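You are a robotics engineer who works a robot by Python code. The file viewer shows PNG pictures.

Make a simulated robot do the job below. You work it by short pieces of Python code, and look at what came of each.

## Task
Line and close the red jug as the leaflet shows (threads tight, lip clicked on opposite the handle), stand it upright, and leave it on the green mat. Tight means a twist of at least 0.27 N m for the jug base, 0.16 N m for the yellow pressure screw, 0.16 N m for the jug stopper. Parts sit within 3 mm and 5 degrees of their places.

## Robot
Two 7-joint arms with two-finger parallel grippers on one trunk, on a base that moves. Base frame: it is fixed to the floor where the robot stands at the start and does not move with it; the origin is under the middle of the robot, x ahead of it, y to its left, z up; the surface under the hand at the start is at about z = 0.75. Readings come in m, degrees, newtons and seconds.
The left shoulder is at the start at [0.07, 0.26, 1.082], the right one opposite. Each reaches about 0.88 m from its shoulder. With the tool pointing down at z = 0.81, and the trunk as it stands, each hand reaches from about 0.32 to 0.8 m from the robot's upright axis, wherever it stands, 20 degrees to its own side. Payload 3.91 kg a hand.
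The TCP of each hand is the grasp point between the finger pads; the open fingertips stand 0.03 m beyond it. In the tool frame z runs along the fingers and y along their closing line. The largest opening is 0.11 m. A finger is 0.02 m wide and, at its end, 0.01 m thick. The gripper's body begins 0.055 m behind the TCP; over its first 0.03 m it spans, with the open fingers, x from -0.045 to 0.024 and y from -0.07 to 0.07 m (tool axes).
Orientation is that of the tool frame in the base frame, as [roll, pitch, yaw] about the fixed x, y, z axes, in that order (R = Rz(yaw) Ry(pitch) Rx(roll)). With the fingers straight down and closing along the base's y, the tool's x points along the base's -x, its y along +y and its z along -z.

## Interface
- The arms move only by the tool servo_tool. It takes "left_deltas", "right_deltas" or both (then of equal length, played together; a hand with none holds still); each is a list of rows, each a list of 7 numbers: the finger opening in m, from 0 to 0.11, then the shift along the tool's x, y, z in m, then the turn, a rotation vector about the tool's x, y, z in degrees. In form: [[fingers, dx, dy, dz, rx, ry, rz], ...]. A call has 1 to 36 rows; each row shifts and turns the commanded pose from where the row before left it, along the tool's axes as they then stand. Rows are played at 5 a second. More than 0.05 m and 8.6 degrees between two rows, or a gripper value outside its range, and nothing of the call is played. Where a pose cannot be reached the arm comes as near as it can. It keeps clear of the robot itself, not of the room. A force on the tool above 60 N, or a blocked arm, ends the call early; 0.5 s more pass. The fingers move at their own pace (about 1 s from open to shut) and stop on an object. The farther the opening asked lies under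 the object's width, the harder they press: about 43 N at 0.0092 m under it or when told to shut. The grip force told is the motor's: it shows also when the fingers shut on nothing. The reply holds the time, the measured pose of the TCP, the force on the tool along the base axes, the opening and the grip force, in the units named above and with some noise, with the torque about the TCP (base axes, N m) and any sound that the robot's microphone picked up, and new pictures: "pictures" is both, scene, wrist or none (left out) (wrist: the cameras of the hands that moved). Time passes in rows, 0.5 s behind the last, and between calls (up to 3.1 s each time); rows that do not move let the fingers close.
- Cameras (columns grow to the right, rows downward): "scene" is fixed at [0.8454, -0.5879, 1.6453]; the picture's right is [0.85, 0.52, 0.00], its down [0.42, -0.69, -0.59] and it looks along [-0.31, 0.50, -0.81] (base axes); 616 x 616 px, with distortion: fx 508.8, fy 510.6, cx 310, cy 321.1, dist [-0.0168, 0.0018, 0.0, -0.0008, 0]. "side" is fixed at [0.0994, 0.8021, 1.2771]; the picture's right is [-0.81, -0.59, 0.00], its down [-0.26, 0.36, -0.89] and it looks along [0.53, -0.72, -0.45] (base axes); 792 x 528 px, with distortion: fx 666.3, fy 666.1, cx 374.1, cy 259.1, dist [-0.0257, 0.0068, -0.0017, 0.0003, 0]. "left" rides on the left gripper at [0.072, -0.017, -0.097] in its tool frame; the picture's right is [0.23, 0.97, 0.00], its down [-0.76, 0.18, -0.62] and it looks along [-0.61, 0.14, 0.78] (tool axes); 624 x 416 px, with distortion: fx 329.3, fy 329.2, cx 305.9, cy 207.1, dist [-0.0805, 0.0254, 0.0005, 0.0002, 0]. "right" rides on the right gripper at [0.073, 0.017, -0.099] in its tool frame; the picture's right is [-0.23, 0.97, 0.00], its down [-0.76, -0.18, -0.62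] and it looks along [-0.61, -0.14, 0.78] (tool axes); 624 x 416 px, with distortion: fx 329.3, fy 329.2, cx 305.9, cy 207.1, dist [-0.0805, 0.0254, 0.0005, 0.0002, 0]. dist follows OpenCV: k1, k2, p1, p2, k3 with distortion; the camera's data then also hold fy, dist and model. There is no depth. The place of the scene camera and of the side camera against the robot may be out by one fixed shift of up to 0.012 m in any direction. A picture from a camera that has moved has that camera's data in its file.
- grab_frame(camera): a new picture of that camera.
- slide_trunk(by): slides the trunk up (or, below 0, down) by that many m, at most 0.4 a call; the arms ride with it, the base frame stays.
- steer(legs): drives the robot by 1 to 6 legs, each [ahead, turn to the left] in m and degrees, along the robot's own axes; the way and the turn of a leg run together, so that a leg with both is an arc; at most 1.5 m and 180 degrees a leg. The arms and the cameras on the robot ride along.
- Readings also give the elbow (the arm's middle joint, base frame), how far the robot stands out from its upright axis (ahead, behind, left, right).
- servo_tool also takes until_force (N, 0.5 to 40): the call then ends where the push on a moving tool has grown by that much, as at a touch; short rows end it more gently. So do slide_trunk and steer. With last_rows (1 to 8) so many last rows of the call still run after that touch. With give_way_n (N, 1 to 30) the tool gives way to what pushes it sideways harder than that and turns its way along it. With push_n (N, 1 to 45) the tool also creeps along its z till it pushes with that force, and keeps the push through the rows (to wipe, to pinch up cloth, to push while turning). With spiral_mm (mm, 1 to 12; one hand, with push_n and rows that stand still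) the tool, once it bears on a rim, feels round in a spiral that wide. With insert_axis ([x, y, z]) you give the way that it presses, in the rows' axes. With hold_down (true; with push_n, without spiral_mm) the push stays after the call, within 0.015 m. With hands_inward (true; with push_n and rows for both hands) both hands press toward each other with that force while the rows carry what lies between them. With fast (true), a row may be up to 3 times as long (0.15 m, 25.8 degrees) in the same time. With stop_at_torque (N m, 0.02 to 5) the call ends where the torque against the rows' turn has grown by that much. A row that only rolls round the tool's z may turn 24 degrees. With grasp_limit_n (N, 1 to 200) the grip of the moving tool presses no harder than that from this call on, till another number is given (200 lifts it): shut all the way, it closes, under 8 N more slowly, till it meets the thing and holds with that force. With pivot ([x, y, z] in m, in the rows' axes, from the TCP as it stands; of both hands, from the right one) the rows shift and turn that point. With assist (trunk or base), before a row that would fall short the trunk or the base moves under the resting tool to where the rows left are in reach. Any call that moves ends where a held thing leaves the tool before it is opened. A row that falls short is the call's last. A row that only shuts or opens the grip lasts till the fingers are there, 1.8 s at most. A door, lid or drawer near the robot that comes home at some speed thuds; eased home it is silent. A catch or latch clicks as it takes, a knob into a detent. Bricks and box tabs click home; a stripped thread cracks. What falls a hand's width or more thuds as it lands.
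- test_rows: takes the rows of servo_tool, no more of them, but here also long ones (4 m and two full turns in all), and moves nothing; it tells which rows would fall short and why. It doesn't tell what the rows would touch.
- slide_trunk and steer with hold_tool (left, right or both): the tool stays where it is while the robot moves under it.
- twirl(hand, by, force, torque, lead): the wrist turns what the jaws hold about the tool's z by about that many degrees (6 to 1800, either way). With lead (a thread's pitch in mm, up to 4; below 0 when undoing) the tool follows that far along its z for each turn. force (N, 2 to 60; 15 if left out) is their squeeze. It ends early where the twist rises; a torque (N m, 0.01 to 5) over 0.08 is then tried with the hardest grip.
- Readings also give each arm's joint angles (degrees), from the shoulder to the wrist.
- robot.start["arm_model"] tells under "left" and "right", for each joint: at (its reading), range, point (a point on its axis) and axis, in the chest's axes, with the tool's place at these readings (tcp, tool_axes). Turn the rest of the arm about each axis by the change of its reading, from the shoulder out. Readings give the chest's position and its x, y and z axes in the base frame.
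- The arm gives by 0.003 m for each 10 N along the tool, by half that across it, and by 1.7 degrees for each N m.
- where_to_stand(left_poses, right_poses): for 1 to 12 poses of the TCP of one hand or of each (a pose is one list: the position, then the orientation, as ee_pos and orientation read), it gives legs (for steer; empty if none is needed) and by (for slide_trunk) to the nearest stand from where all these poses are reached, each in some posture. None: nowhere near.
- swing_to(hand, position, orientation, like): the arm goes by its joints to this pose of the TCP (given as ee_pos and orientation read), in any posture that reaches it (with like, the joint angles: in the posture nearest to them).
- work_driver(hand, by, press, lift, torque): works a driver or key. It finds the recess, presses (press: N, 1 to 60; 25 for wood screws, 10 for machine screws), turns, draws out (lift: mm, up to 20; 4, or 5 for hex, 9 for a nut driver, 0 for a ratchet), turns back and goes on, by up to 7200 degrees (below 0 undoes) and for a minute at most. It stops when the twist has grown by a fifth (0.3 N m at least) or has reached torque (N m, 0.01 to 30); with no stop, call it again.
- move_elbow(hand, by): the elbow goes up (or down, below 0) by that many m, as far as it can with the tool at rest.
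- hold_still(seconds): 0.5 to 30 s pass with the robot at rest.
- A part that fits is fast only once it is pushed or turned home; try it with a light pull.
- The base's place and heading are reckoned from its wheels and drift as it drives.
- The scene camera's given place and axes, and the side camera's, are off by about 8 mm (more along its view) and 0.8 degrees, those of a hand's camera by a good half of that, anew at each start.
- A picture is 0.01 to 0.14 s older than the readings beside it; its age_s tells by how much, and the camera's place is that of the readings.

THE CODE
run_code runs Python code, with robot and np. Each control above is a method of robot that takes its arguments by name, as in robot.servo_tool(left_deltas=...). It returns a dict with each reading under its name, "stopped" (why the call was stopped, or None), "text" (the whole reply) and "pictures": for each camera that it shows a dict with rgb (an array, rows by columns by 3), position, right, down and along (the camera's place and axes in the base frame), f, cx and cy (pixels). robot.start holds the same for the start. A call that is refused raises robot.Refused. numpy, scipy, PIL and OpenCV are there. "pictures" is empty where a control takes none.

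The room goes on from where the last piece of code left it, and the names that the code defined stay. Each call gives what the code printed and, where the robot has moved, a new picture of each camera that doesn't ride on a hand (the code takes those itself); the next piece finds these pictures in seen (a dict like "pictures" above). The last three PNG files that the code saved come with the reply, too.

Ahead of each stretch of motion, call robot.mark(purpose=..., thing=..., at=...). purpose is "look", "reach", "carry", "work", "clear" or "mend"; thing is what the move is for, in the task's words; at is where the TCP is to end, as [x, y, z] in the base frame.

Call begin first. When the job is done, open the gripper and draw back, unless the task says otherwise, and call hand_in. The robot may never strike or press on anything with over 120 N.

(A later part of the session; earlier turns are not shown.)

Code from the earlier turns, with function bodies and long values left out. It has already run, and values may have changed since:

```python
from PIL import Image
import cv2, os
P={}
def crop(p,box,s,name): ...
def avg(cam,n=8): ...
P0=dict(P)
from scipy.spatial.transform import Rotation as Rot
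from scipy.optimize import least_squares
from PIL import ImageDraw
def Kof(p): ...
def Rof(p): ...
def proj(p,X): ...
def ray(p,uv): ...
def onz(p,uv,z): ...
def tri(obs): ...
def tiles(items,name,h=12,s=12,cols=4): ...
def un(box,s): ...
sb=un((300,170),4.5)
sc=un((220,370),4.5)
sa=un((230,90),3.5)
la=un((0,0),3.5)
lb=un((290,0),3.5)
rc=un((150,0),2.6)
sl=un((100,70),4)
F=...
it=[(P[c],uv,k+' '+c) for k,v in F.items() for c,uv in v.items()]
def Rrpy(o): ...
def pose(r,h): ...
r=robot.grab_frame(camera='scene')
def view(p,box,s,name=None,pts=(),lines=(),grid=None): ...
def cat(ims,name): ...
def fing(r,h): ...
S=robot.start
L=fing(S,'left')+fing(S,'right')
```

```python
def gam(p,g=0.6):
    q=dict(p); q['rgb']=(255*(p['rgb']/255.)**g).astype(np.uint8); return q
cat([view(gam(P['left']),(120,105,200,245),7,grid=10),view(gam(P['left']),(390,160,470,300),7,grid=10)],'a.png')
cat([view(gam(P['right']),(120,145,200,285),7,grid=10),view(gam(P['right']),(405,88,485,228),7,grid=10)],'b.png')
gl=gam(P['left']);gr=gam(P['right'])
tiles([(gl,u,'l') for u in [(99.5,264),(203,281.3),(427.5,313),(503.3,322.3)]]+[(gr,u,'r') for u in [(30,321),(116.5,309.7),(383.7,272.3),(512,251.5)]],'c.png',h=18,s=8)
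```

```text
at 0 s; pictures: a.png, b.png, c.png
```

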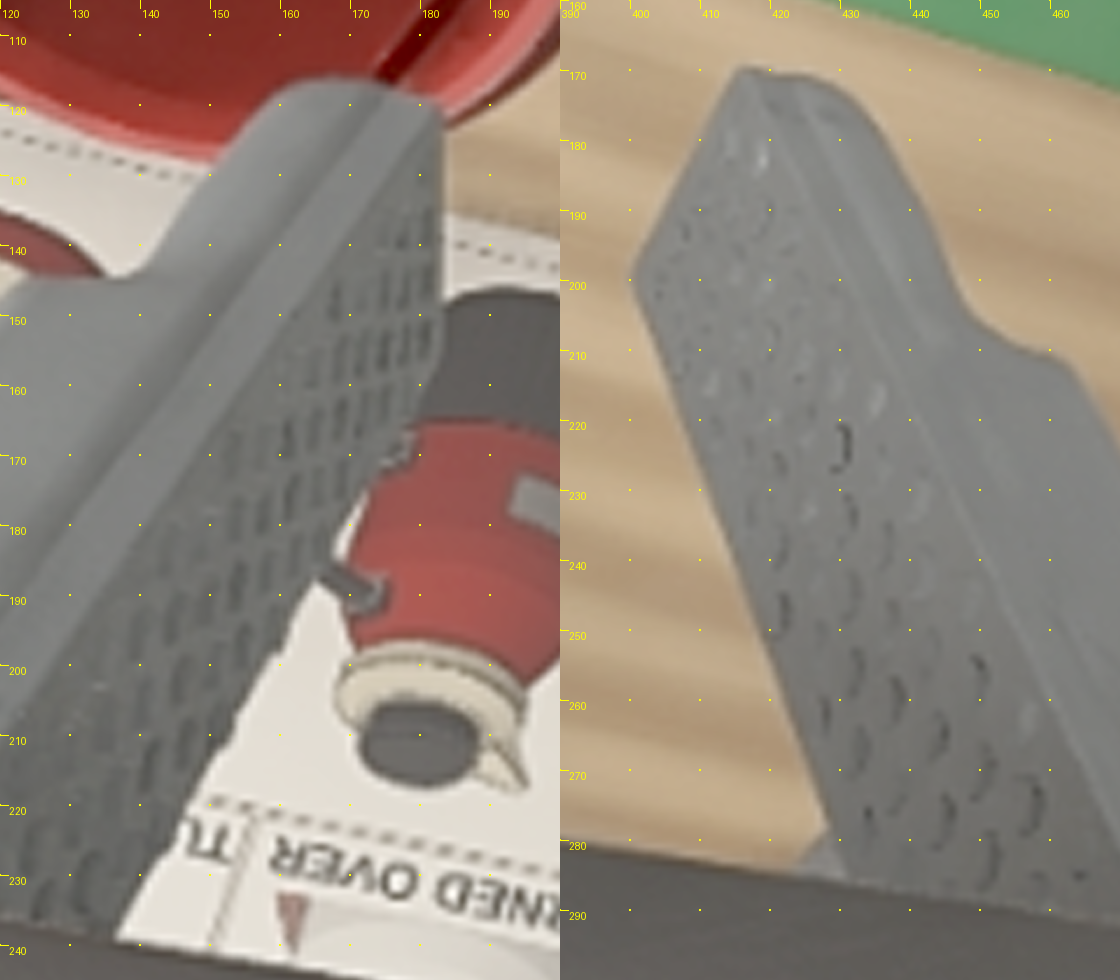

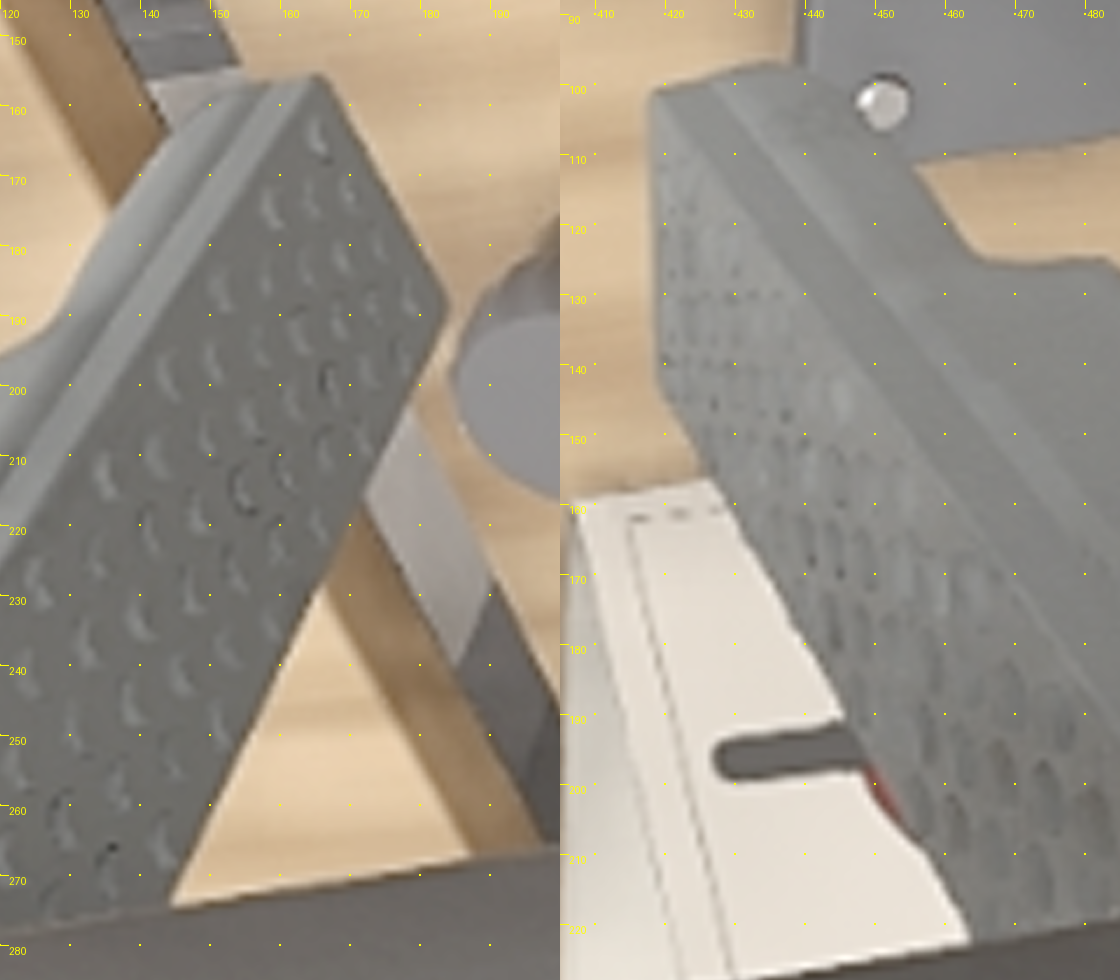

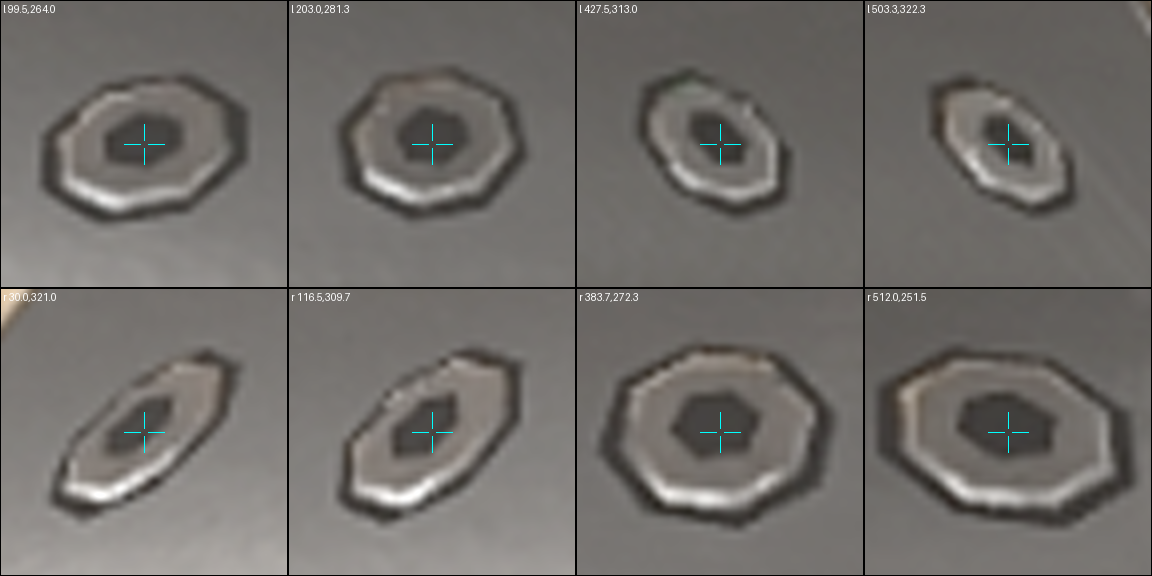

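```python
CAMS=['scene','side','left','right']
CAL={c:np.zeros(6) for c in CAMS}
for c in CAMS: P0[c]['cam']=c
def fix(p,e=None):
    e=CAL[p['cam']] if e is None else e
    R=Rof(p); q=dict(p); q['position']=p['position']+e[:3]@R
    R2=Rot.from_rotvec(e[3:]).as_matrix()@R; q['right'],q['down'],q['along']=R2; return q
# world point observations: (name, picture, uv, sigma)
F['mat_fl']['side']=(52.6,426.6); F['leaf_r'].pop('scene'); F['leaf_l']['side']=(195.8,317.2); F['spout']['scene']=(286.3,390.3);F['lip']['side']=(483.8,219.8)
F['yel']['side']=(519.0,198.5)
F['hole']['side']=(326.6,304.9);F['hole']['scene']=(407.9,234.4)
OBS=[(k,P0[c],np.array(uv),0.5 if k not in('leaf_tl','lip') else 0.9) for k,v in F.items() for c,uv in v.items()]
# tool observations: (picture, (t,R,w), kind, sx, sy, uv, sigma)
def tp(r,h): return (*pose(r,h),r[h+'_width']/2)
TL,TR=tp(S,'left'),tp(S,'right')
# tool pose consistent with hand picture data
NOM={}
for h,T in (('left',TL),('right',TR)):
    print(h,(P0[h]['position']-T[0])@T[1], Rof(P0[h])@T[1])
TO=[]
for uv,k,sx,sy in [((183.3,119.5),'c',1,-1),((183.2,155),'c',-1,-1),((415.7,168.8),'c',1,1),((399.8,199.8),'c',-1,1),((136.5,239),'e',-1,-1),((430.5,284),'e',-1,1),((120,210.5),'e',1,-1),((470,281.5),'e',1,1),((99.5,263.4),'s',2,-1),((203,280.4),'s',1,-1),((427.2,312.3),'s',1,1),((503.3,321.7),'s',2,1)]:
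    TO.append((P0['left'],TL,k,sx,sy,np.array(uv),0.6))
for uv,k,sx,sy in [((165.7,155.2),'c',1,-1),((184.4,188.8),'c',-1,-1),((417.6,100.7),'c',1,1),((419,143.7),'c',-1,1),((144.3,274),'e',-1,-1),((463.7,222.5),'e',-1,1),((120,225),'e',1,-1),((485,190),'e',1,1),((29.3,320.4),'s',2,-1),((115.6,308.9),'s',1,-1),((383.2,271.3),'s',1,1),((511.8,250.6),'s',2,1)]:
    TO.append((P0['right'],TR,k,sx,sy,np.array(uv),0.6))
TO+=[(P0['side'],TL,'c',-1,-1,np.array((356.6,102.4)),.6),(P0['side'],TL,'c',1,-1,np.array((368.8,104.5)),.6),(P0['side'],TL,'c',1,1,np.array((310.6,123.7)),.7),(P0['side'],TR,'c',-1,-1,np.array((524.6,68)),.6),(P0['side'],TR,'c',1,1,np.array((505.3,80.3)),.7),
(P0['scene'],TL,'o',1,-1,np.array((407.5,183.5)),1.5),(P0['scene'],TR,'o',1,-1,np.array((244.5,353.3)),1.2),(P0['scene'],TR,'o',-1,-1,np.array((256.3,360)),1.2),(P0['scene'],TL,'c',-1,1,np.array((445.3,152)),1.2)]
TABLE={'mat_nl':.002,'mat_fl':.002,'mat_fr':.002}
SAMEZ=[['s_fl','s_fr','s_nr'],['leaf_l','leaf_r']]
PT={}
G=np.array([.01,.03,0,.024,-.065,.02,.04,.75])
def BA(verbose=True):
    global G
    names=sorted({o[0] for o in OBS})
    for n in names:
        if n not in PT: PT[n]=tri([(fix(o[1]),o[2]) for o in OBS if o[0]==n])[0]
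    x0=np.r_[np.concatenate([CAL[c] for c in CAMS]),G,np.concatenate([PT[n] for n in names])]
    def res(x,show=False):
        E={c:x[6*i:6*i+6] for i,c in enumerate(CAMS)}; g=x[24:32]; X=dict(zip(names,x[32:].reshape(-1,3))); out=[]; C={}
        def fx(p):
            if id(p) not in C: C[id(p)]=fix(p,E[p['cam']])
            return C[id(p)]
        for n,p,uv,s in OBS:
            e=proj(fx(p),X[n])[0]-uv; out+=list(e/s)
            if show and np.abs(e).max()>1.5*s: print(n,p['cam'],e)
        for p,(t,R,w),k,sx,sy,uv,s in TO:
            q=fx(p)
            if k=='c': e=proj(q,t+R@[sx*g[0],sy*(w+g[2]),g[1]])[0]-uv
            elif k=='o': e=proj(q,t+R@[sx*g[0],sy*(w+.009),g[1]])[0]-uv
            elif k=='s': e=proj(q,t+R@[g[3],sy*g[4+sx],g[4]])[0]-uv
            else:
                L=proj(q,t+np.array([[sx*g[0],sy*(w+g[2]),z] for z in np.linspace(-.045,.03,12)])@R.T)
                i=min(np.argmin(np.linalg.norm(L-uv,axis=1)),10); d=L[i+1]-L[i]; d/=np.linalg.norm(d); v=uv-L[i]; e=np.array([d[0]*v[1]-d[1]*v[0]])
            out+=list(e/s)
            if show and np.abs(e).max()>1.5*s: print(p['cam'],k,sx,sy,e)
        for c in CAMS:
            a,b=(.01,.8) if c in('scene','side') else (.004,.45)
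            out+=list(E[c][:3]/a)+list(E[c][3:]/np.radians(b))
        out+=[(g[0]-.01)/.001,(g[1]-.03)/.001,g[2]/.0005,(g[7]-.75)/.005,(g[3]-.024)/.005]
        for n,dz in TABLE.items(): out.append((X[n][2]-g[7]-dz)/.0005)
        for grp in SAMEZ:
            for n in grp[1:]: out.append((X[n][2]-X[grp[0]][2])/.0003)
        out.append((X['leaf_l'][2]-g[7]-.002)/.002)
        return np.array(out)
    sol=least_squares(res,x0,x_scale=.001,loss='soft_l1',f_scale=2); x=sol.x
    sd=np.sqrt(np.diag(np.linalg.inv(sol.jac.T@sol.jac)))
    for i,c in enumerate(CAMS):
        CAL[c]=x[6*i:6*i+6].copy(); print(c,CAL[c][:3]*1e3,np.degrees(CAL[c][3:]),'sd',(sd[6*i:6*i+3]*1e3).round(1),np.degrees(sd[6*i+3:6*i+6]).round(2))
    G=x[24:32].copy(); print('G',G,'cost',sol.cost,len(sol.fun)-len(x))
    for i,n in enumerate(names):
        PT[n]=x[32+3*i:35+3*i].copy()
        if verbose: print(n,PT[n],(sd[32+3*i:35+3*i]*1e3).round(1))
    res(x,True)
BA()
```

```text
left [ 0.0713 -0.0165 -0.0968] [[ 0.2268  0.9739  0.0007]
 [-0.7615  0.1778 -0.6232]
 [-0.6071  0.1408  0.782 ]]
right [ 0.0725  0.0146 -0.1   ] [[-0.2275  0.9738  0.0008]
 [-0.7629 -0.1778 -0.6216]
 [-0.6052 -0.142   0.7833]]
scene [ 2.1037 -0.2107  1.9051] [0.1761 0.3951 0.6882] sd [3.1 3.  3.2] [0.18 0.19 0.14]
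side [ 1.8848 -8.7836  4.3557] [0.7283 0.3423 0.1338] sd [2.1 2.7 3.3] [0.16 0.13 0.14]
left [  1.4161  -1.0393 -10.696 ] [ 0.0914 -0.3926  0.2394] sd [0.2 0.7 1.1] [0.15 0.1  0.07]
right [7.9799 1.9877 4.9561] [ 0.2088 -0.4468  0.125 ] sd [0.3 0.7 1.1] [0.15 0.11 0.07]
G [ 0.0097  0.0303 -0.0001  0.0234 -0.0627  0.0246  0.0448  0.7524] cost 32.692456289530014 93
blue [0.7286 0.24   0.7668] [1.2 0.9 1.8]
hole [0.5917 0.2346 0.834 ] [0.9 0.7 1.5]
leaf_l [0.8106 0.2794 0.7555] [1.4 1.1 1.8]
leaf_r [ 0.7894 -0.1366  0.7555] [1.3 0.8 1.8]
leaf_tl [0.9575 0.2705 1.0111] [2.9 2.5 2.2]
lip [ 0.6171 -0.2494  0.7752] [1.2 1.  2.2]
mat_fl [0.7596 0.5381 0.7548] [1.5 1.8 1.9]
mat_fr [0.7448 0.3144 0.7539] [1.3 1.1 1.9]
mat_nl [0.5352 0.5559 0.7544] [1.4 2.  2. ]
s_fl [0.7219 0.1079 0.763 ] [1.3 0.8 1.6]
s_fr [ 0.7093 -0.0766  0.763 ] [1.2 0.8 1.6]
s_nr [ 0.5704 -0.0664  0.763 ] [1.2 1.1 1.6]
spout [ 0.5618 -0.2161  0.7822] [1.  0.7 2.8]
stop [ 0.7695 -0.4419  0.7967] [1.3 1.2 2. ]
yel [ 0.6141 -0.3957  0.7703] [1.1 1.1 2. ]
mat_fr side [-0.3304 -0.8193]
leaf_tl side [1.6178 1.2965]
leaf_tl scene [ 2.7051 -1.437 ]
left c -1 -1 [-0.2461  1.689 ]
right e 1 1 [1.0853]
at 0 s; pictures: none, as the robot has not moved
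```

```python
for h in ('left','right'):
    ps=[robot.grab_frame(camera=h)['pictures'][h] for _ in range(12)]
    A=np.array([np.r_[p['position'],p['right'],p['along']] for p in ps]); print(A.mean(0),A.std(0))
    print(np.std([p['rgb'].astype(float) for p in ps],0).mean())
print(robot.test_rows(left_deltas=[[.11,0,0,0,0,0,0]]))
print([m for m in dir(robot) if not m.startswith('_')])
```

```text
[ 0.5495  0.1566  1.1959 -0.2268  0.974  -0.0003  0.6058  0.1408 -0.7831] [0. 0. 0. 0. 0. 0. 0. 0. 0.]
4.693397679155121
[ 0.5083 -0.2359  1.1803  0.2275  0.9738 -0.0008  0.6052 -0.142  -0.7833] [0. 0. 0. 0. 0. 0. 0. 0. 0.]
4.328545439533763
{'stopped': None, 'text': 'every row is in reach', 'every row is in reach': '', 'pictures': {}}
['Refused', 'start']
at 0 s; pictures: scene, side
```

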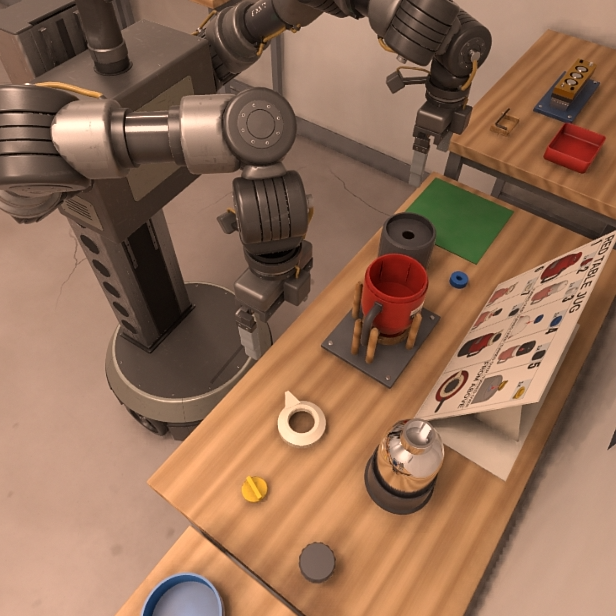

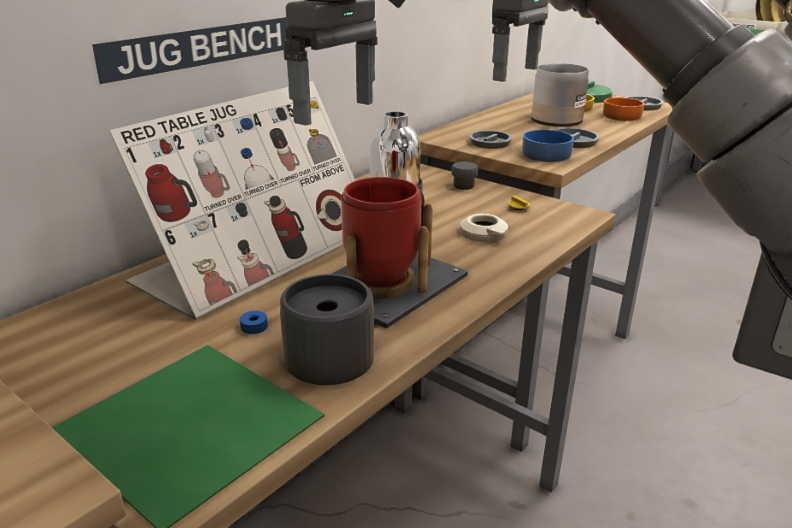

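```python
Q={c:fix(P0[c]) for c in CAMS}
def circ(x,y,z,r,n=72,a0=0,a1=360):
    a=np.radians(np.linspace(a0,a1,n)); return np.c_[x+r*np.cos(a),y+r*np.sin(a),np.full(n,z)]
print('shell',tri([(Q['scene'],sb(437,478)),(Q['side'],sa(530,350)),(Q['left'],la(500,200))]))
print('liner',tri([(Q['scene'],sc(897,287)),(Q['side'],sa(581,87))]))
print('cup',onz(Q['scene'],sc(808,490),.755),onz(Q['right'],rc(494,478),.755))
view(gam(Q['side'],.8),(330,100,450,310),5,'a.png',grid=10)
view(gam(Q['scene'],.8),(355,410,455,525),9,'b.png',grid=10)
view(gam(Q['right'],.7),(290,140,400,260),9,'c.png',grid=10)
```

```text
shell (array([0.6446, 0.0397, 0.9177]), [array([-1.4, -1. ]), array([1.2, 1.8]), array([-0.1,  6.7])])
liner (array([ 0.8183, -0.2423,  0.9456]), [array([-1.1,  0.1]), array([-0.8, -0.2])])
cup [ 0.8189 -0.2435  0.755 ] [ 0.8101 -0.2408  0.755 ]
at 0 s; pictures: a.png, b.png, c.png
```

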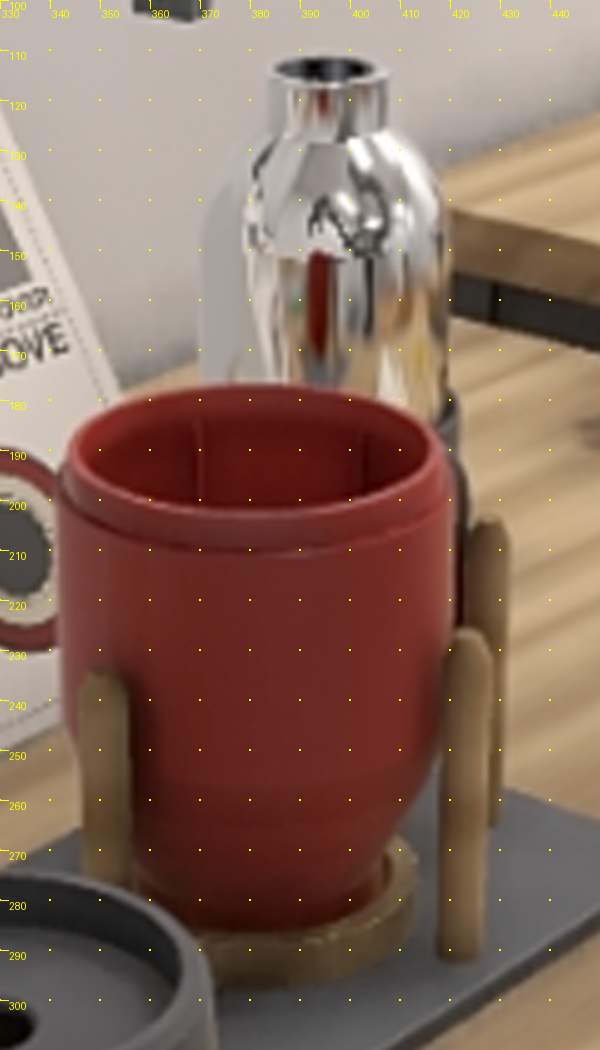

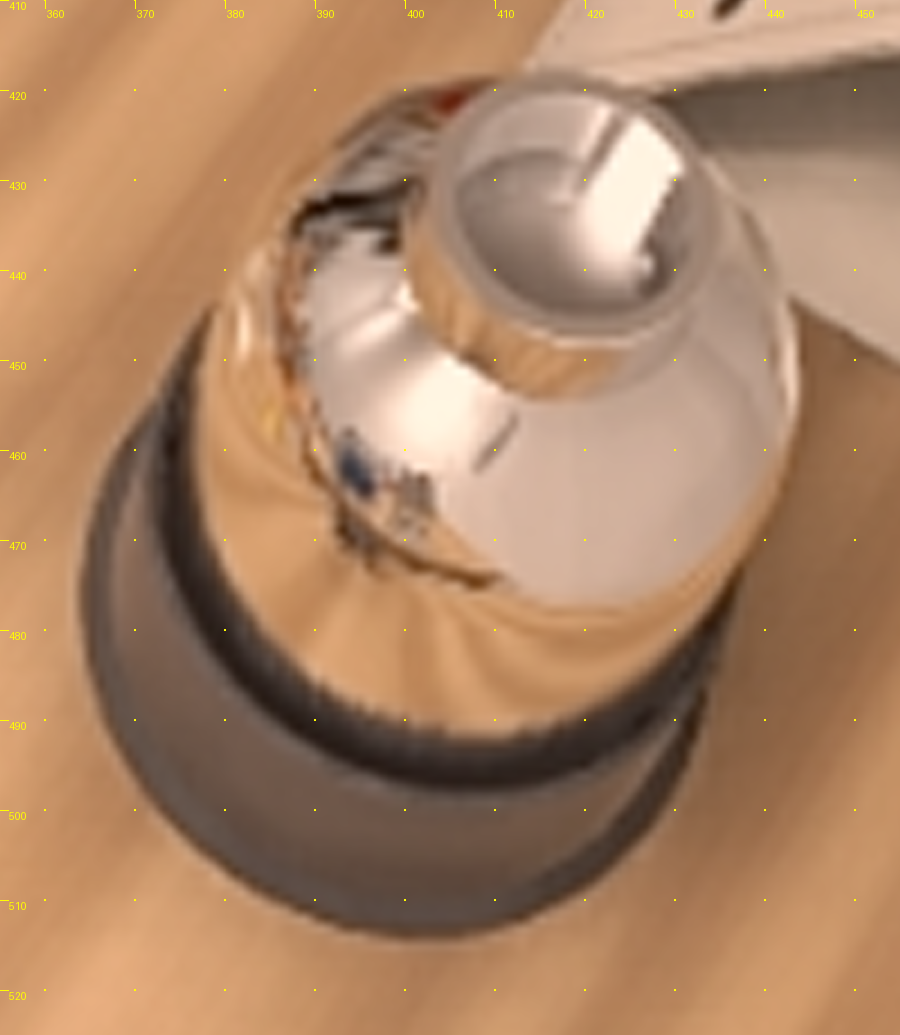

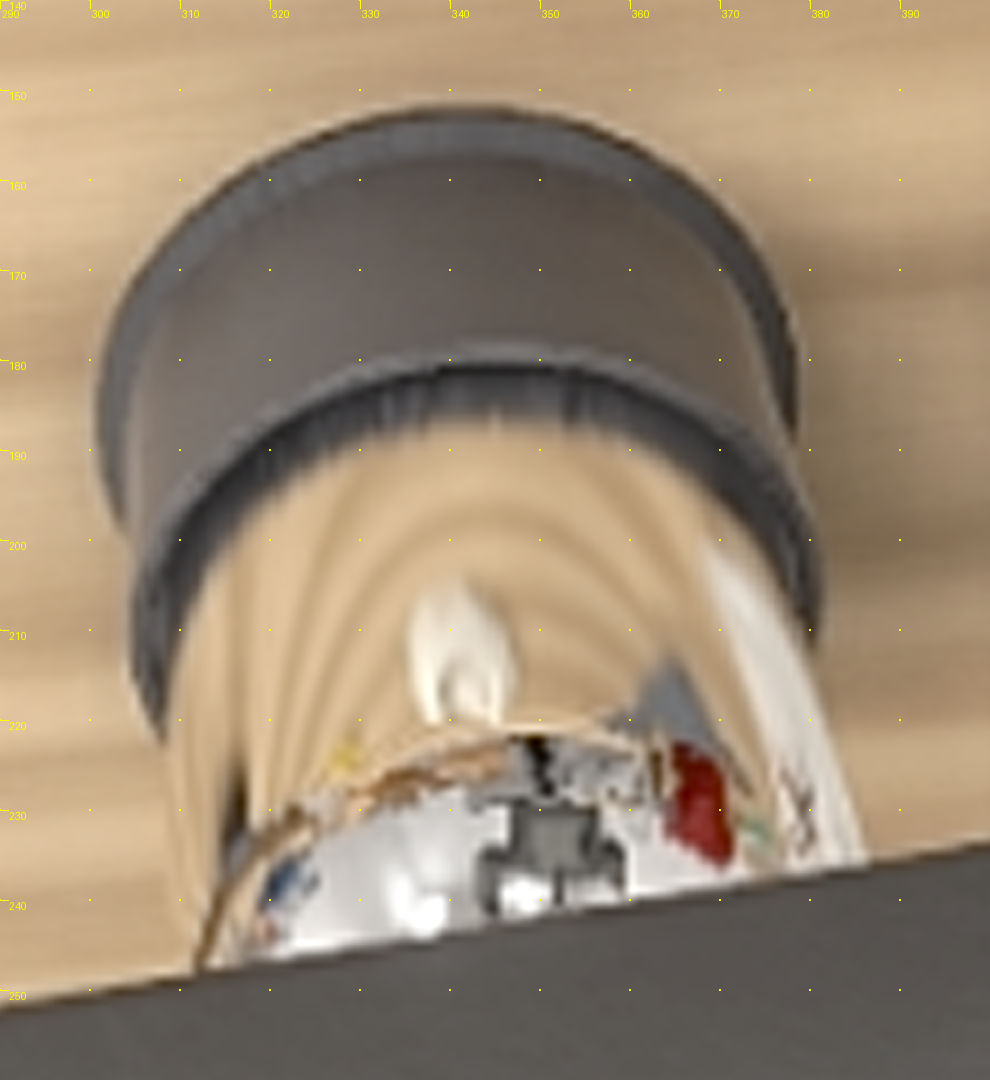

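```python
def cdist(p,C,uv):
    L=proj(p,C); uv=np.atleast_2d(np.array(uv,float)); A=L[:-1];D=L[1:]-A
    t=np.clip(((uv[:,None]-A)*D).sum(2)/(D*D).sum(1),0,1); V=uv[:,None]-(A+t[...,None]*D); n=np.linalg.norm(V,axis=2); i=n.argmin(1); k=np.arange(len(uv))
    return n[k,i]*np.sign(D[i,0]*V[k,i,1]-D[i,1]*V[k,i,0])
def fitc(obs,x0,free=(0,1,2,3)):
    x0=np.array(x0,float); free=list(free)
    def f(v):
        x=x0.copy(); x[free]=v; return np.concatenate([cdist(p,circ(*x,n=181),uv) for p,uv in obs])
    s=least_squares(f,x0[free],x_scale=.001,loss='soft_l1',f_scale=.5); x=x0.copy(); x[free]=s.x; return x,round(float(np.sqrt(np.mean(s.fun**2))),2)
def silh(p,uv,xy):
    out=[]
    for d in ray(p,uv):
        o=p['position']; t=((np.array(xy)-o[:2])@d[:2])/(d[:2]@d[:2]); X=o+t*d; out.append((np.linalg.norm(X[:2]-xy),X[2]))
    return np.array(out)
print('neck',fitc([(Q['scene'],[(402.3,431),(416,418),(435,435),(420,448.2),(406.5,442),(430,423.5)]),(Q['side'],[(383.8,114),(407.5,114),(395.5,111),(395.5,117.3)])],[.818,-.242,.945,.024]))
print('cupfoot',fitc([(Q['scene'],[(364,475),(370,497),(385,510.5),(402,514.3),(420,509),(432,494),(369,457)]),(Q['right'],[(300.6,185),(310,164),(325,154.5),(342,151.5),(360,155.5),(373,166),(378.6,182)])],[.818,-.242,.755,.06]))
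print('cuptop',fitc([(Q['scene'],[(371,463),(377,484),(390,495),(406,499.2),(424,494),(434,482)]),(Q['right'],[(304.5,208),(311,191),(325,181.5),(345,178),(363,182.5),(376,193),(381.5,207)])],[.818,-.242,.81,.055]))
print(silh(Q['side'],[(370,150),(370,170),(420,160),(419.8,175),(374,135),(416,135),(383.6,124),(407.3,124)],(.818,-.2423)))
print(silh(Q['right'],[(308.3,225),(310.5,243),(381,213),(386.5,235)],(.818,-.2423)))
print(silh(Q['scene'],[(379,444),(441,464),(438,472)],(.818,-.2423)))
view(gam(Q['left'],.8),(30,0,260,135),5,'a.png',grid=10)
view(gam(Q['scene'],.8),(345,205,445,370),7,'b.png',grid=10)
view(gam(Q['side'],.7),(230,265,390,390),7,'c.png',grid=10)
```

```text
neck (array([ 0.8188, -0.2411,  0.9458,  0.0238]), 0.57)
cupfoot (array([ 0.8181, -0.2423,  0.7513,  0.0621]), 0.34)
cuptop (array([ 0.8175, -0.243 ,  0.8109,  0.0547]), 0.55)
[[0.0478 0.8746]
 [0.0479 0.8333]
 [0.0507 0.8552]
 [0.0513 0.824 ]
 [0.0399 0.9047]
 [0.0415 0.9055]
 [0.0214 0.9264]
 [0.0242 0.9268]]
[[0.0497 0.8422]
 [0.0472 0.8765]
 [0.051  0.8389]
 [0.0502 0.8813]]
[[0.0493 0.8666]
 [0.0494 0.8984]
 [0.0515 0.868 ]]
at 0 s; pictures: a.png, b.png, c.png
```

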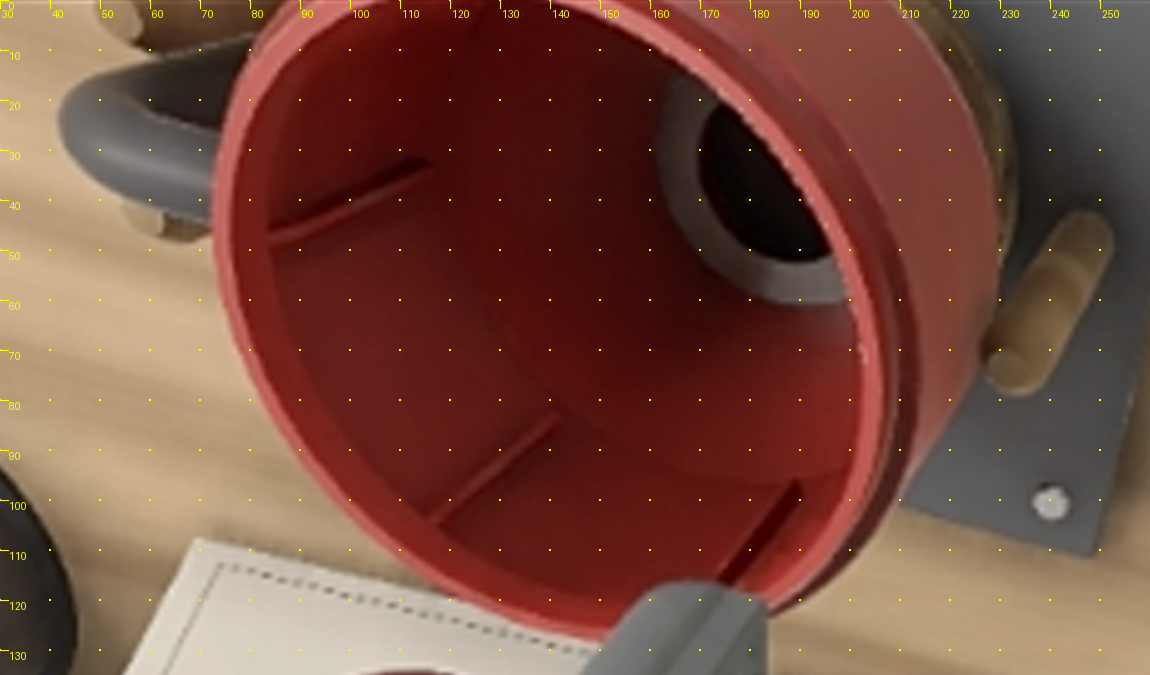

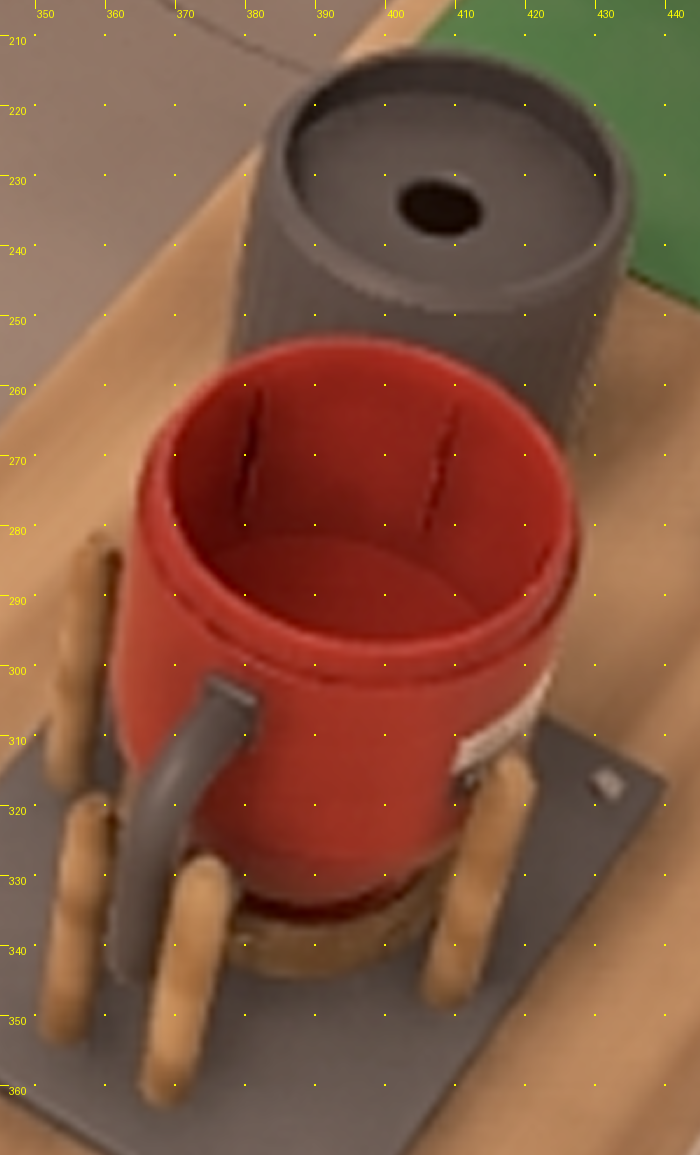

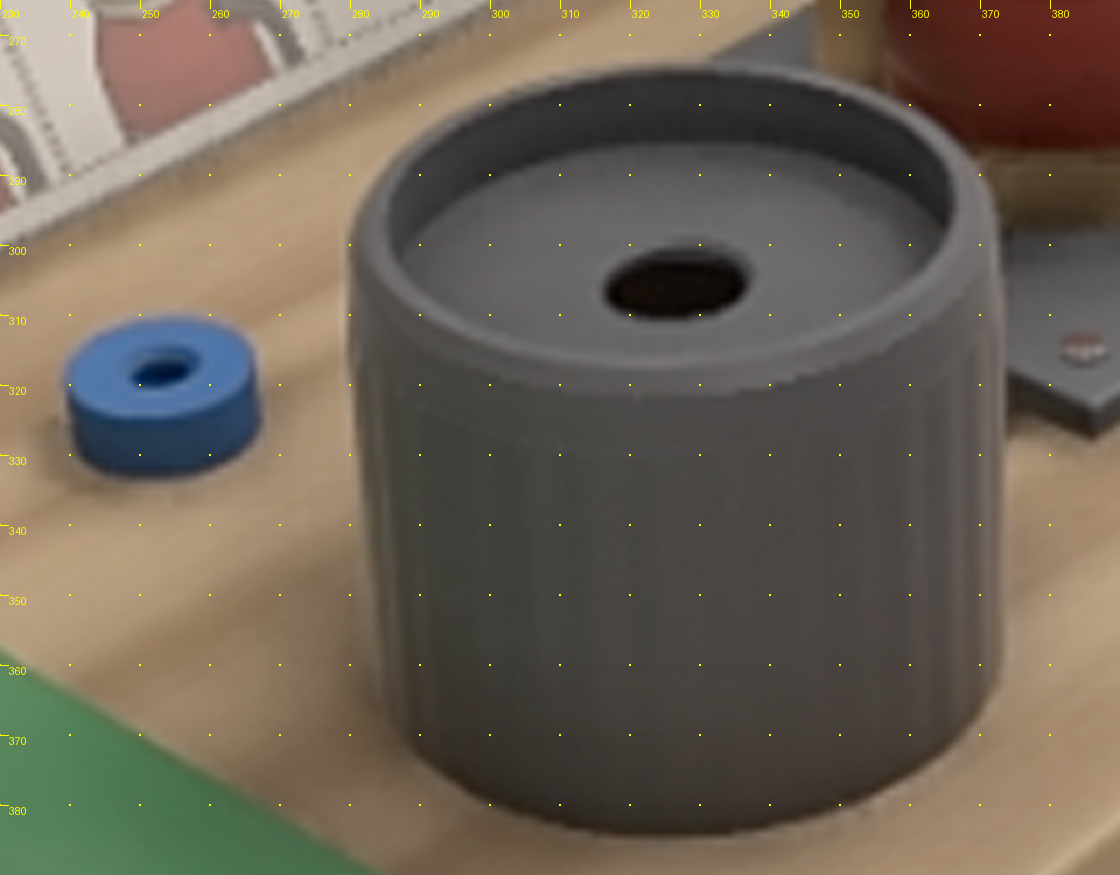

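```python
shell_in=[(Q['left'],[(76,40),(80,17),(90,5.5),(80,69),(95,97),(115,116),(140,125.5),(193,113),(202,90),(202,70),(196.5,50),(180,24),(160,7)]),
(Q['scene'],[(369,272),(378,259),(395,254),(412,259),(425.3,277),(418,292),(400,296.5),(380,290)]),
(Q['side'],[(345.5,190),(360,199.5),(382,202),(405,198.3),(416,189.5),(400,179.5),(380,177.5),(360,180.3)])]
print('shell_in',fitc(shell_in,[.645,.04,.915,.05]))
shell_out=[(Q['left'],[(72.5,40),(76.5,68),(90,97),(115,119.5),(140,127.5)]),(Q['side'],[(343.3,190),(418.3,189.5),(380,176.2)])]
SH,_=fitc(shell_in,[.645,.04,.915,.05])
print('shell_out',fitc(shell_out,SH,(3,)))
print('shoulder',fitc([(Q['side'],[(341.5,198),(355,207),(382,210.8),(405,207.5),(420,198)]),(Q['scene'],[(364.5,277),(378,296.5),(400,303),(420,296.5),(427.6,283)]),(Q['left'],[(214,80),(210,52),(207,105)])],SH,(2,3)))
print('gasket in',fitc([(Q['left'],[(169.5,30),(173,42),(181,50),(190,52.5),(172,22)])],[SH[0],SH[1],.79,.02],(2,3)),fitc([(Q['left'],[(169.5,30),(173,42),(181,50),(190,52.5),(172,22)])],[SH[0],SH[1],.79,.02],(0,1,3)))
print('gasket out',fitc([(Q['left'],[(161,28),(165,45),(176,57),(190,61),(163,17)])],[SH[0],SH[1],.79,.02],(2,3)))
print(silh(Q['side'],[(341.3,205),(342.3,240),(420.5,205),(420.5,222),(415,258),(405,274),(405.5,279)],SH[:2]))
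base_in=[(Q['side'],[(285.3,297),(295,310),(325,315.8),(355,308),(366.3,294),(355,280.5),(328,275.5),(300,281)]),(Q['scene'],[(385.7,227),(393,242),(412,247.8),(428,242),(432.7,232),(424,218),(406,212.8),(392,216.5)]),(Q['left'],[lb(102,130),lb(260,313),lb(469,100),lb(150,262),lb(400,255)])]
BS,e=fitc(base_in,[.59,.235,.85,.045]);print('base_in',BS,e)
print(silh(Q['side'],[(279.7,302),(280,315),(282,345),(284,362),(372.7,297),(373.8,315),(373.8,345),(373,360)],BS[:2]))
print(silh(Q['scene'],[(382,228),(378,253),(435.6,236),(428,262)],BS[:2]))
print('base bottom',fitc([(Q['side'],[(288,371),(303,380.5),(326,384.5),(350,380.8),(368,369.5)])],[BS[0],BS[1],.752,.05],(2,3)))
print('hole',fitc([(Q['left'],[lb(227,120),lb(320,120),lb(273,71),lb(273,170)])],[*PT['hole'],.012],(0,1,3)))
print('blue',fitc([(Q['side'],[(239.3,319),(253,324.5),(266.5,316.5),(254,310)]),(Q['left'],[lb(99,445),lb(197,442),lb(147,491),lb(148,398)])],[*PT['blue'],.016]))
print('blue bottom',fitc([(Q['side'],[(242,329.5),(253,333.3),(265,328)])],[*PT['blue'],.0195],(2,)))
print('blue hole',fitc([(Q['left'],[lb(130,445),lb(162,443),lb(146,460),lb(147,428)])],[*PT['blue'],.016],(0,1,3)))
cat([view(gam(Q['side'],.8),(445,150,540,250),8,grid=10),view(gam(Q['right'],.8),(180,165,230,225),8,grid=10)],'a.png')
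cat([view(Q['right'],(265,0,350,105),8,grid=10),view(Q['right'],(170,60,222,112),10,grid=10)],'b.png')
cat([view(Q['scene'],(270,385,335,455),10,grid=10),view(Q['scene'],(235,470,275,510),12,grid=10)],'c.png')
```

```text
shell_in (array([0.6483, 0.0387, 0.9208, 0.0534]), 0.93)
shell_out (array([0.6483, 0.0387, 0.9208, 0.0557]), 1.24)
shoulder (array([0.6483, 0.0387, 0.9112, 0.0603]), 0.46)
gasket in (array([0.6483, 0.0387, 0.7792, 0.0211]), 0.33) (array([0.6457, 0.0408, 0.79  , 0.02  ]), 0.07)
gasket out (array([0.6483, 0.0387, 0.7815, 0.031 ]), 0.46)
[[0.0591 0.8956]
 [0.0589 0.8372]
 [0.0604 0.8961]
 [0.0612 0.8682]
 [0.0546 0.8061]
 [0.0395 0.7767]
 [0.0405 0.7677]]
base_in [0.5919 0.2353 0.8497 0.0519] 0.62
[[0.0597 0.8445]
 [0.0606 0.8251]
 [0.0611 0.7784]
 [0.0602 0.7507]
 [0.0599 0.8461]
 [0.0613 0.8189]
 [0.0613 0.7715]
 [0.0602 0.7468]]
[[0.0599 0.8423]
 [0.0601 0.7617]
 [0.0597 0.8481]
 [0.0588 0.7638]]
base bottom (array([0.5919, 0.2353, 0.7526, 0.0608]), 0.18)
hole (array([0.5919, 0.2346, 0.834 , 0.0137]), 0.05)
blue (array([0.7293, 0.2405, 0.7667, 0.02  ]), 0.26)
blue bottom (array([0.7286, 0.24  , 0.7524, 0.0195]), 0.61)
blue hole (array([0.7286, 0.2395, 0.7668, 0.0068]), 0.18)
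at 0 s; pictures: a.png, b.png, c.png
```

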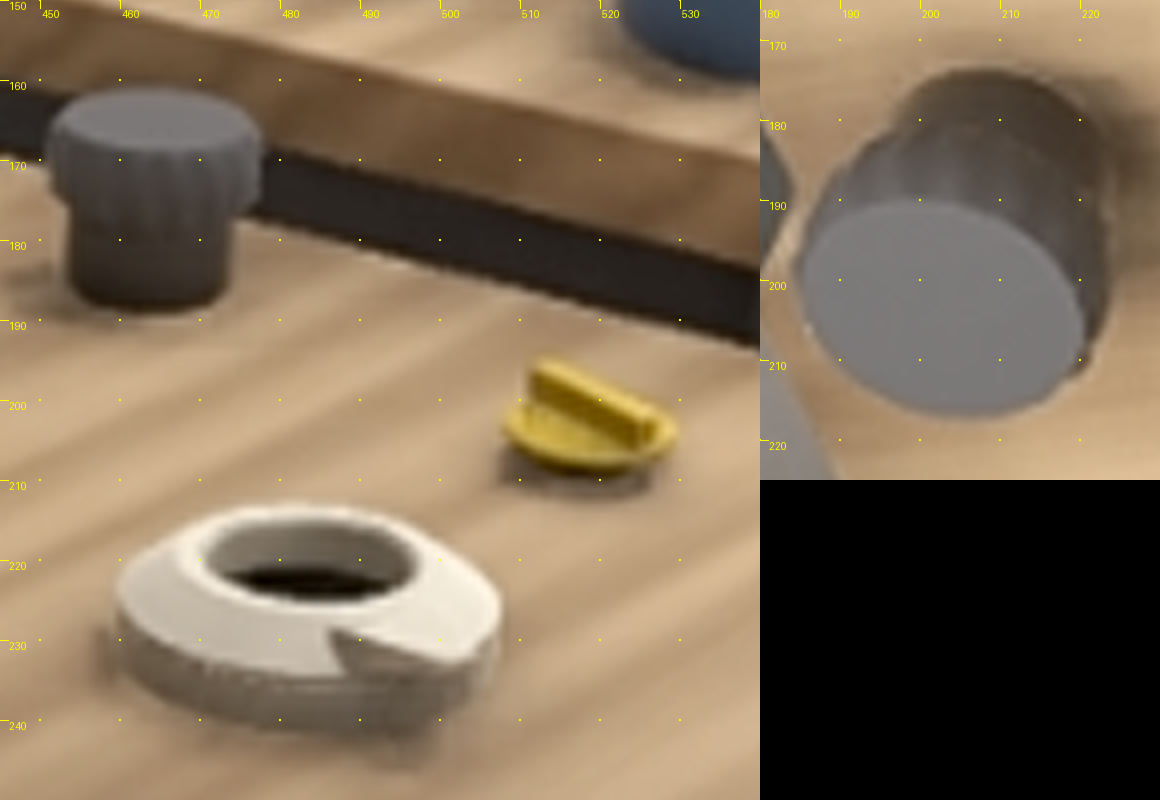

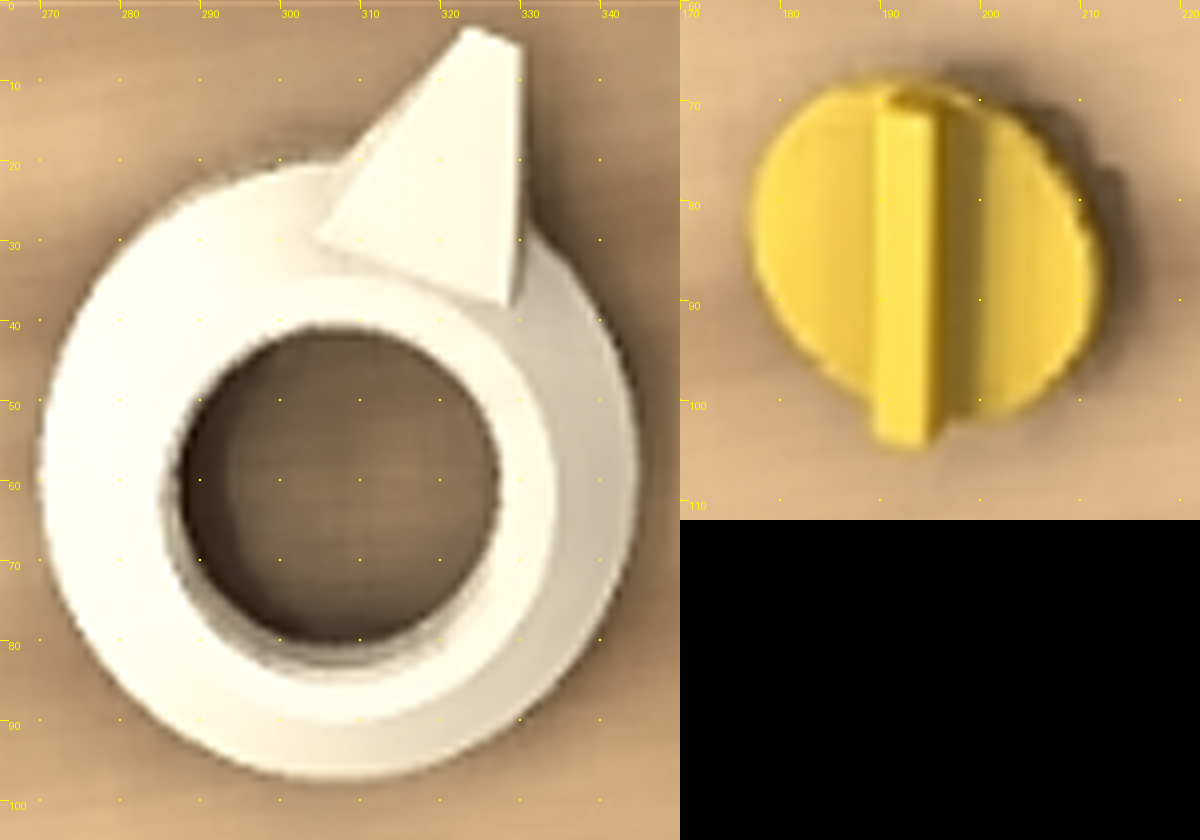

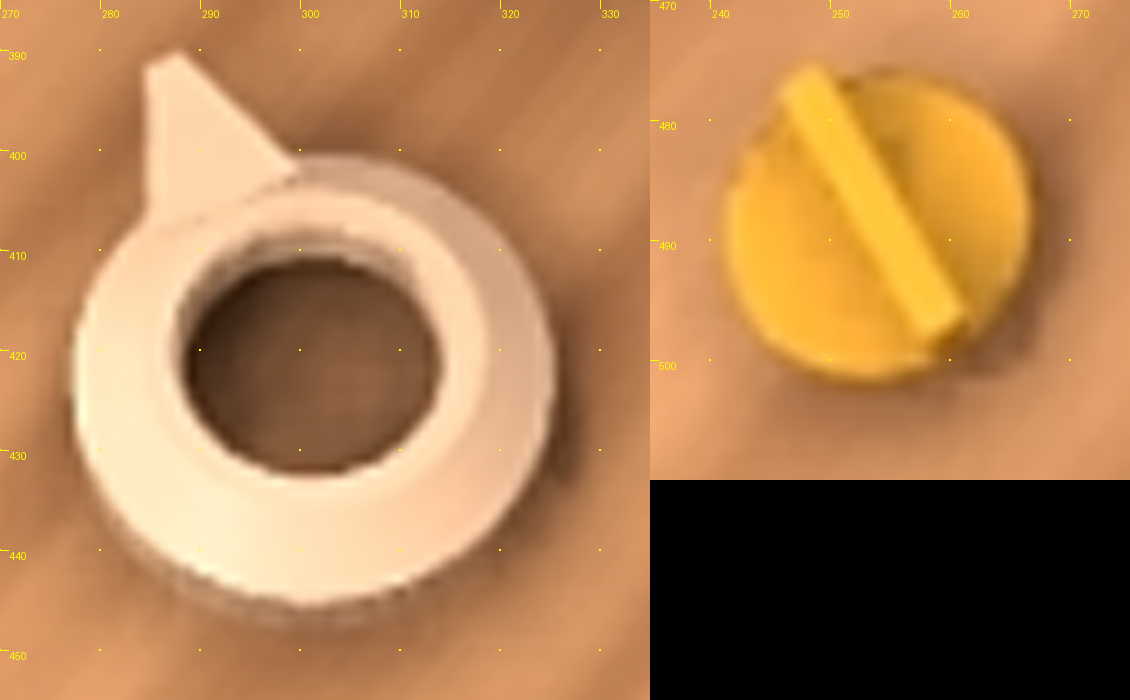

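```python
def intool(p,T):
    q=dict(p); q['position']=(p['position']-T[0])@T[1]
    for k in('right','down','along'): q[k]=p[k]@T[1]
    return q
a,b=intool(Q['scene'],TL),intool(Q['scene'],TR)
for u,v in [((464.5,115),(296.5,288)),((460.5,134.5),(297,305.5)),((471.5,108),(310,273)),((442,118.5),(262,297)),((419,111),(235,283.5))]: print(tri([(a,u),(b,v)]))
print('lip outer',fitc([(Q['scene'],[(277,422),(301,445.5),(325.6,423),(305,400.3),(318,438.5),(283,438)]),(Q['right'],[(270,59),(307,97.5),(344.8,59),(295,21.5),(280,85),(334,85)]),(Q['side'],[(459.7,223),(483,234.5),(507.7,225.5),(470,232.3)])],[.617,-.249,.765,.045]))
print('lip inner',fitc([(Q['right'],[(307,40.5),(327.8,60),(307,84),(286,62)]),(Q['side'],[(470.5,219.5),(497.3,221),(484,214.7),(484,225.3)])],[.617,-.249,.775,.025]))
print('stop',fitc([(Q['right'],[(185.3,199),(200,190),(220.5,206),(206,217),(192,212)]),(Q['side'],[(452,165),(477,166),(464,161),(464,168.8)])],[.77,-.44,.797,.025]))
print(silh(Q['side'],[(451,170),(477.7,171),(453.3,181),(474,181),(452,176),(476.5,177)],PT['stop'][:2]))
print('yel',fitc([(Q['right'],[(177,82),(192,67.7),(212,87),(201,102),(182,95.5)]),(Q['scene'],[(241.3,489),(253,501.7),(266.8,487),(257,476)]),(Q['side'],[(508,202.5),(529.7,204),(519,207.5)])],[.614,-.396,.76,.02]))
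ya=tri([(Q['right'],(192.3,71.3)),(Q['scene'],(247.3,476.5)),(Q['side'],(525.8,201.8))]); yb=tri([(Q['right'],(192,104.5)),(Q['scene'],(259.3,496.8)),(Q['side'],(512.3,195.5))]); print(ya,yb)
cat([view(gam(Q['scene'],.8),(190,70,340,370),3.4,grid=20),view(gam(Q['scene'],.8),(350,0,510,200),4,grid=20)],'a.png')
view(gam(Q['right'],.8),(440,0,624,145),6,'b.png',grid=10)
```

```text
(array([-0.0432, -0.011 , -0.0913]), [array([0., 0.]), array([-0., -0.])])
(array([-0.0447, -0.0123, -0.0585]), [array([-0.4, -0.4]), array([0.5, 0.5])])
(array([-0.0431,  0.0205, -0.0876]), [array([-0.2, -0.3]), array([0.3, 0.3])])
(array([-0.0194, -0.0481, -0.0971]), [array([-0.1, -0.1]), array([0.2, 0.2])])
(array([ 0.0194, -0.0488, -0.0973]), [array([-0.2, -0.3]), array([0.3, 0.4])])
lip outer (array([ 0.6174, -0.2494,  0.7657,  0.045 ]), 0.37)
lip inner (array([ 0.6178, -0.2499,  0.7749,  0.0247]), 0.29)
stop (array([ 0.7705, -0.4413,  0.7981,  0.0258]), 0.56)
[[0.0281 0.7848]
 [0.0302 0.7855]
 [0.0217 0.7594]
 [0.0237 0.7618]
 [0.0252 0.771 ]
 [0.0285 0.7714]]
yel (array([ 0.615 , -0.3956,  0.7613,  0.0223]), 0.48)
(array([ 0.5953, -0.3871,  0.7715]), [array([-0.7, -0.7]), array([0.5, 0. ]), array([-0.2, -0.1])]) (array([ 0.6335, -0.4045,  0.771 ]), [array([-0.5, -1.2]), array([0.6, 0.3]), array([-0.1, -0.3])])
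at 0 s; pictures: a.png, b.png
```

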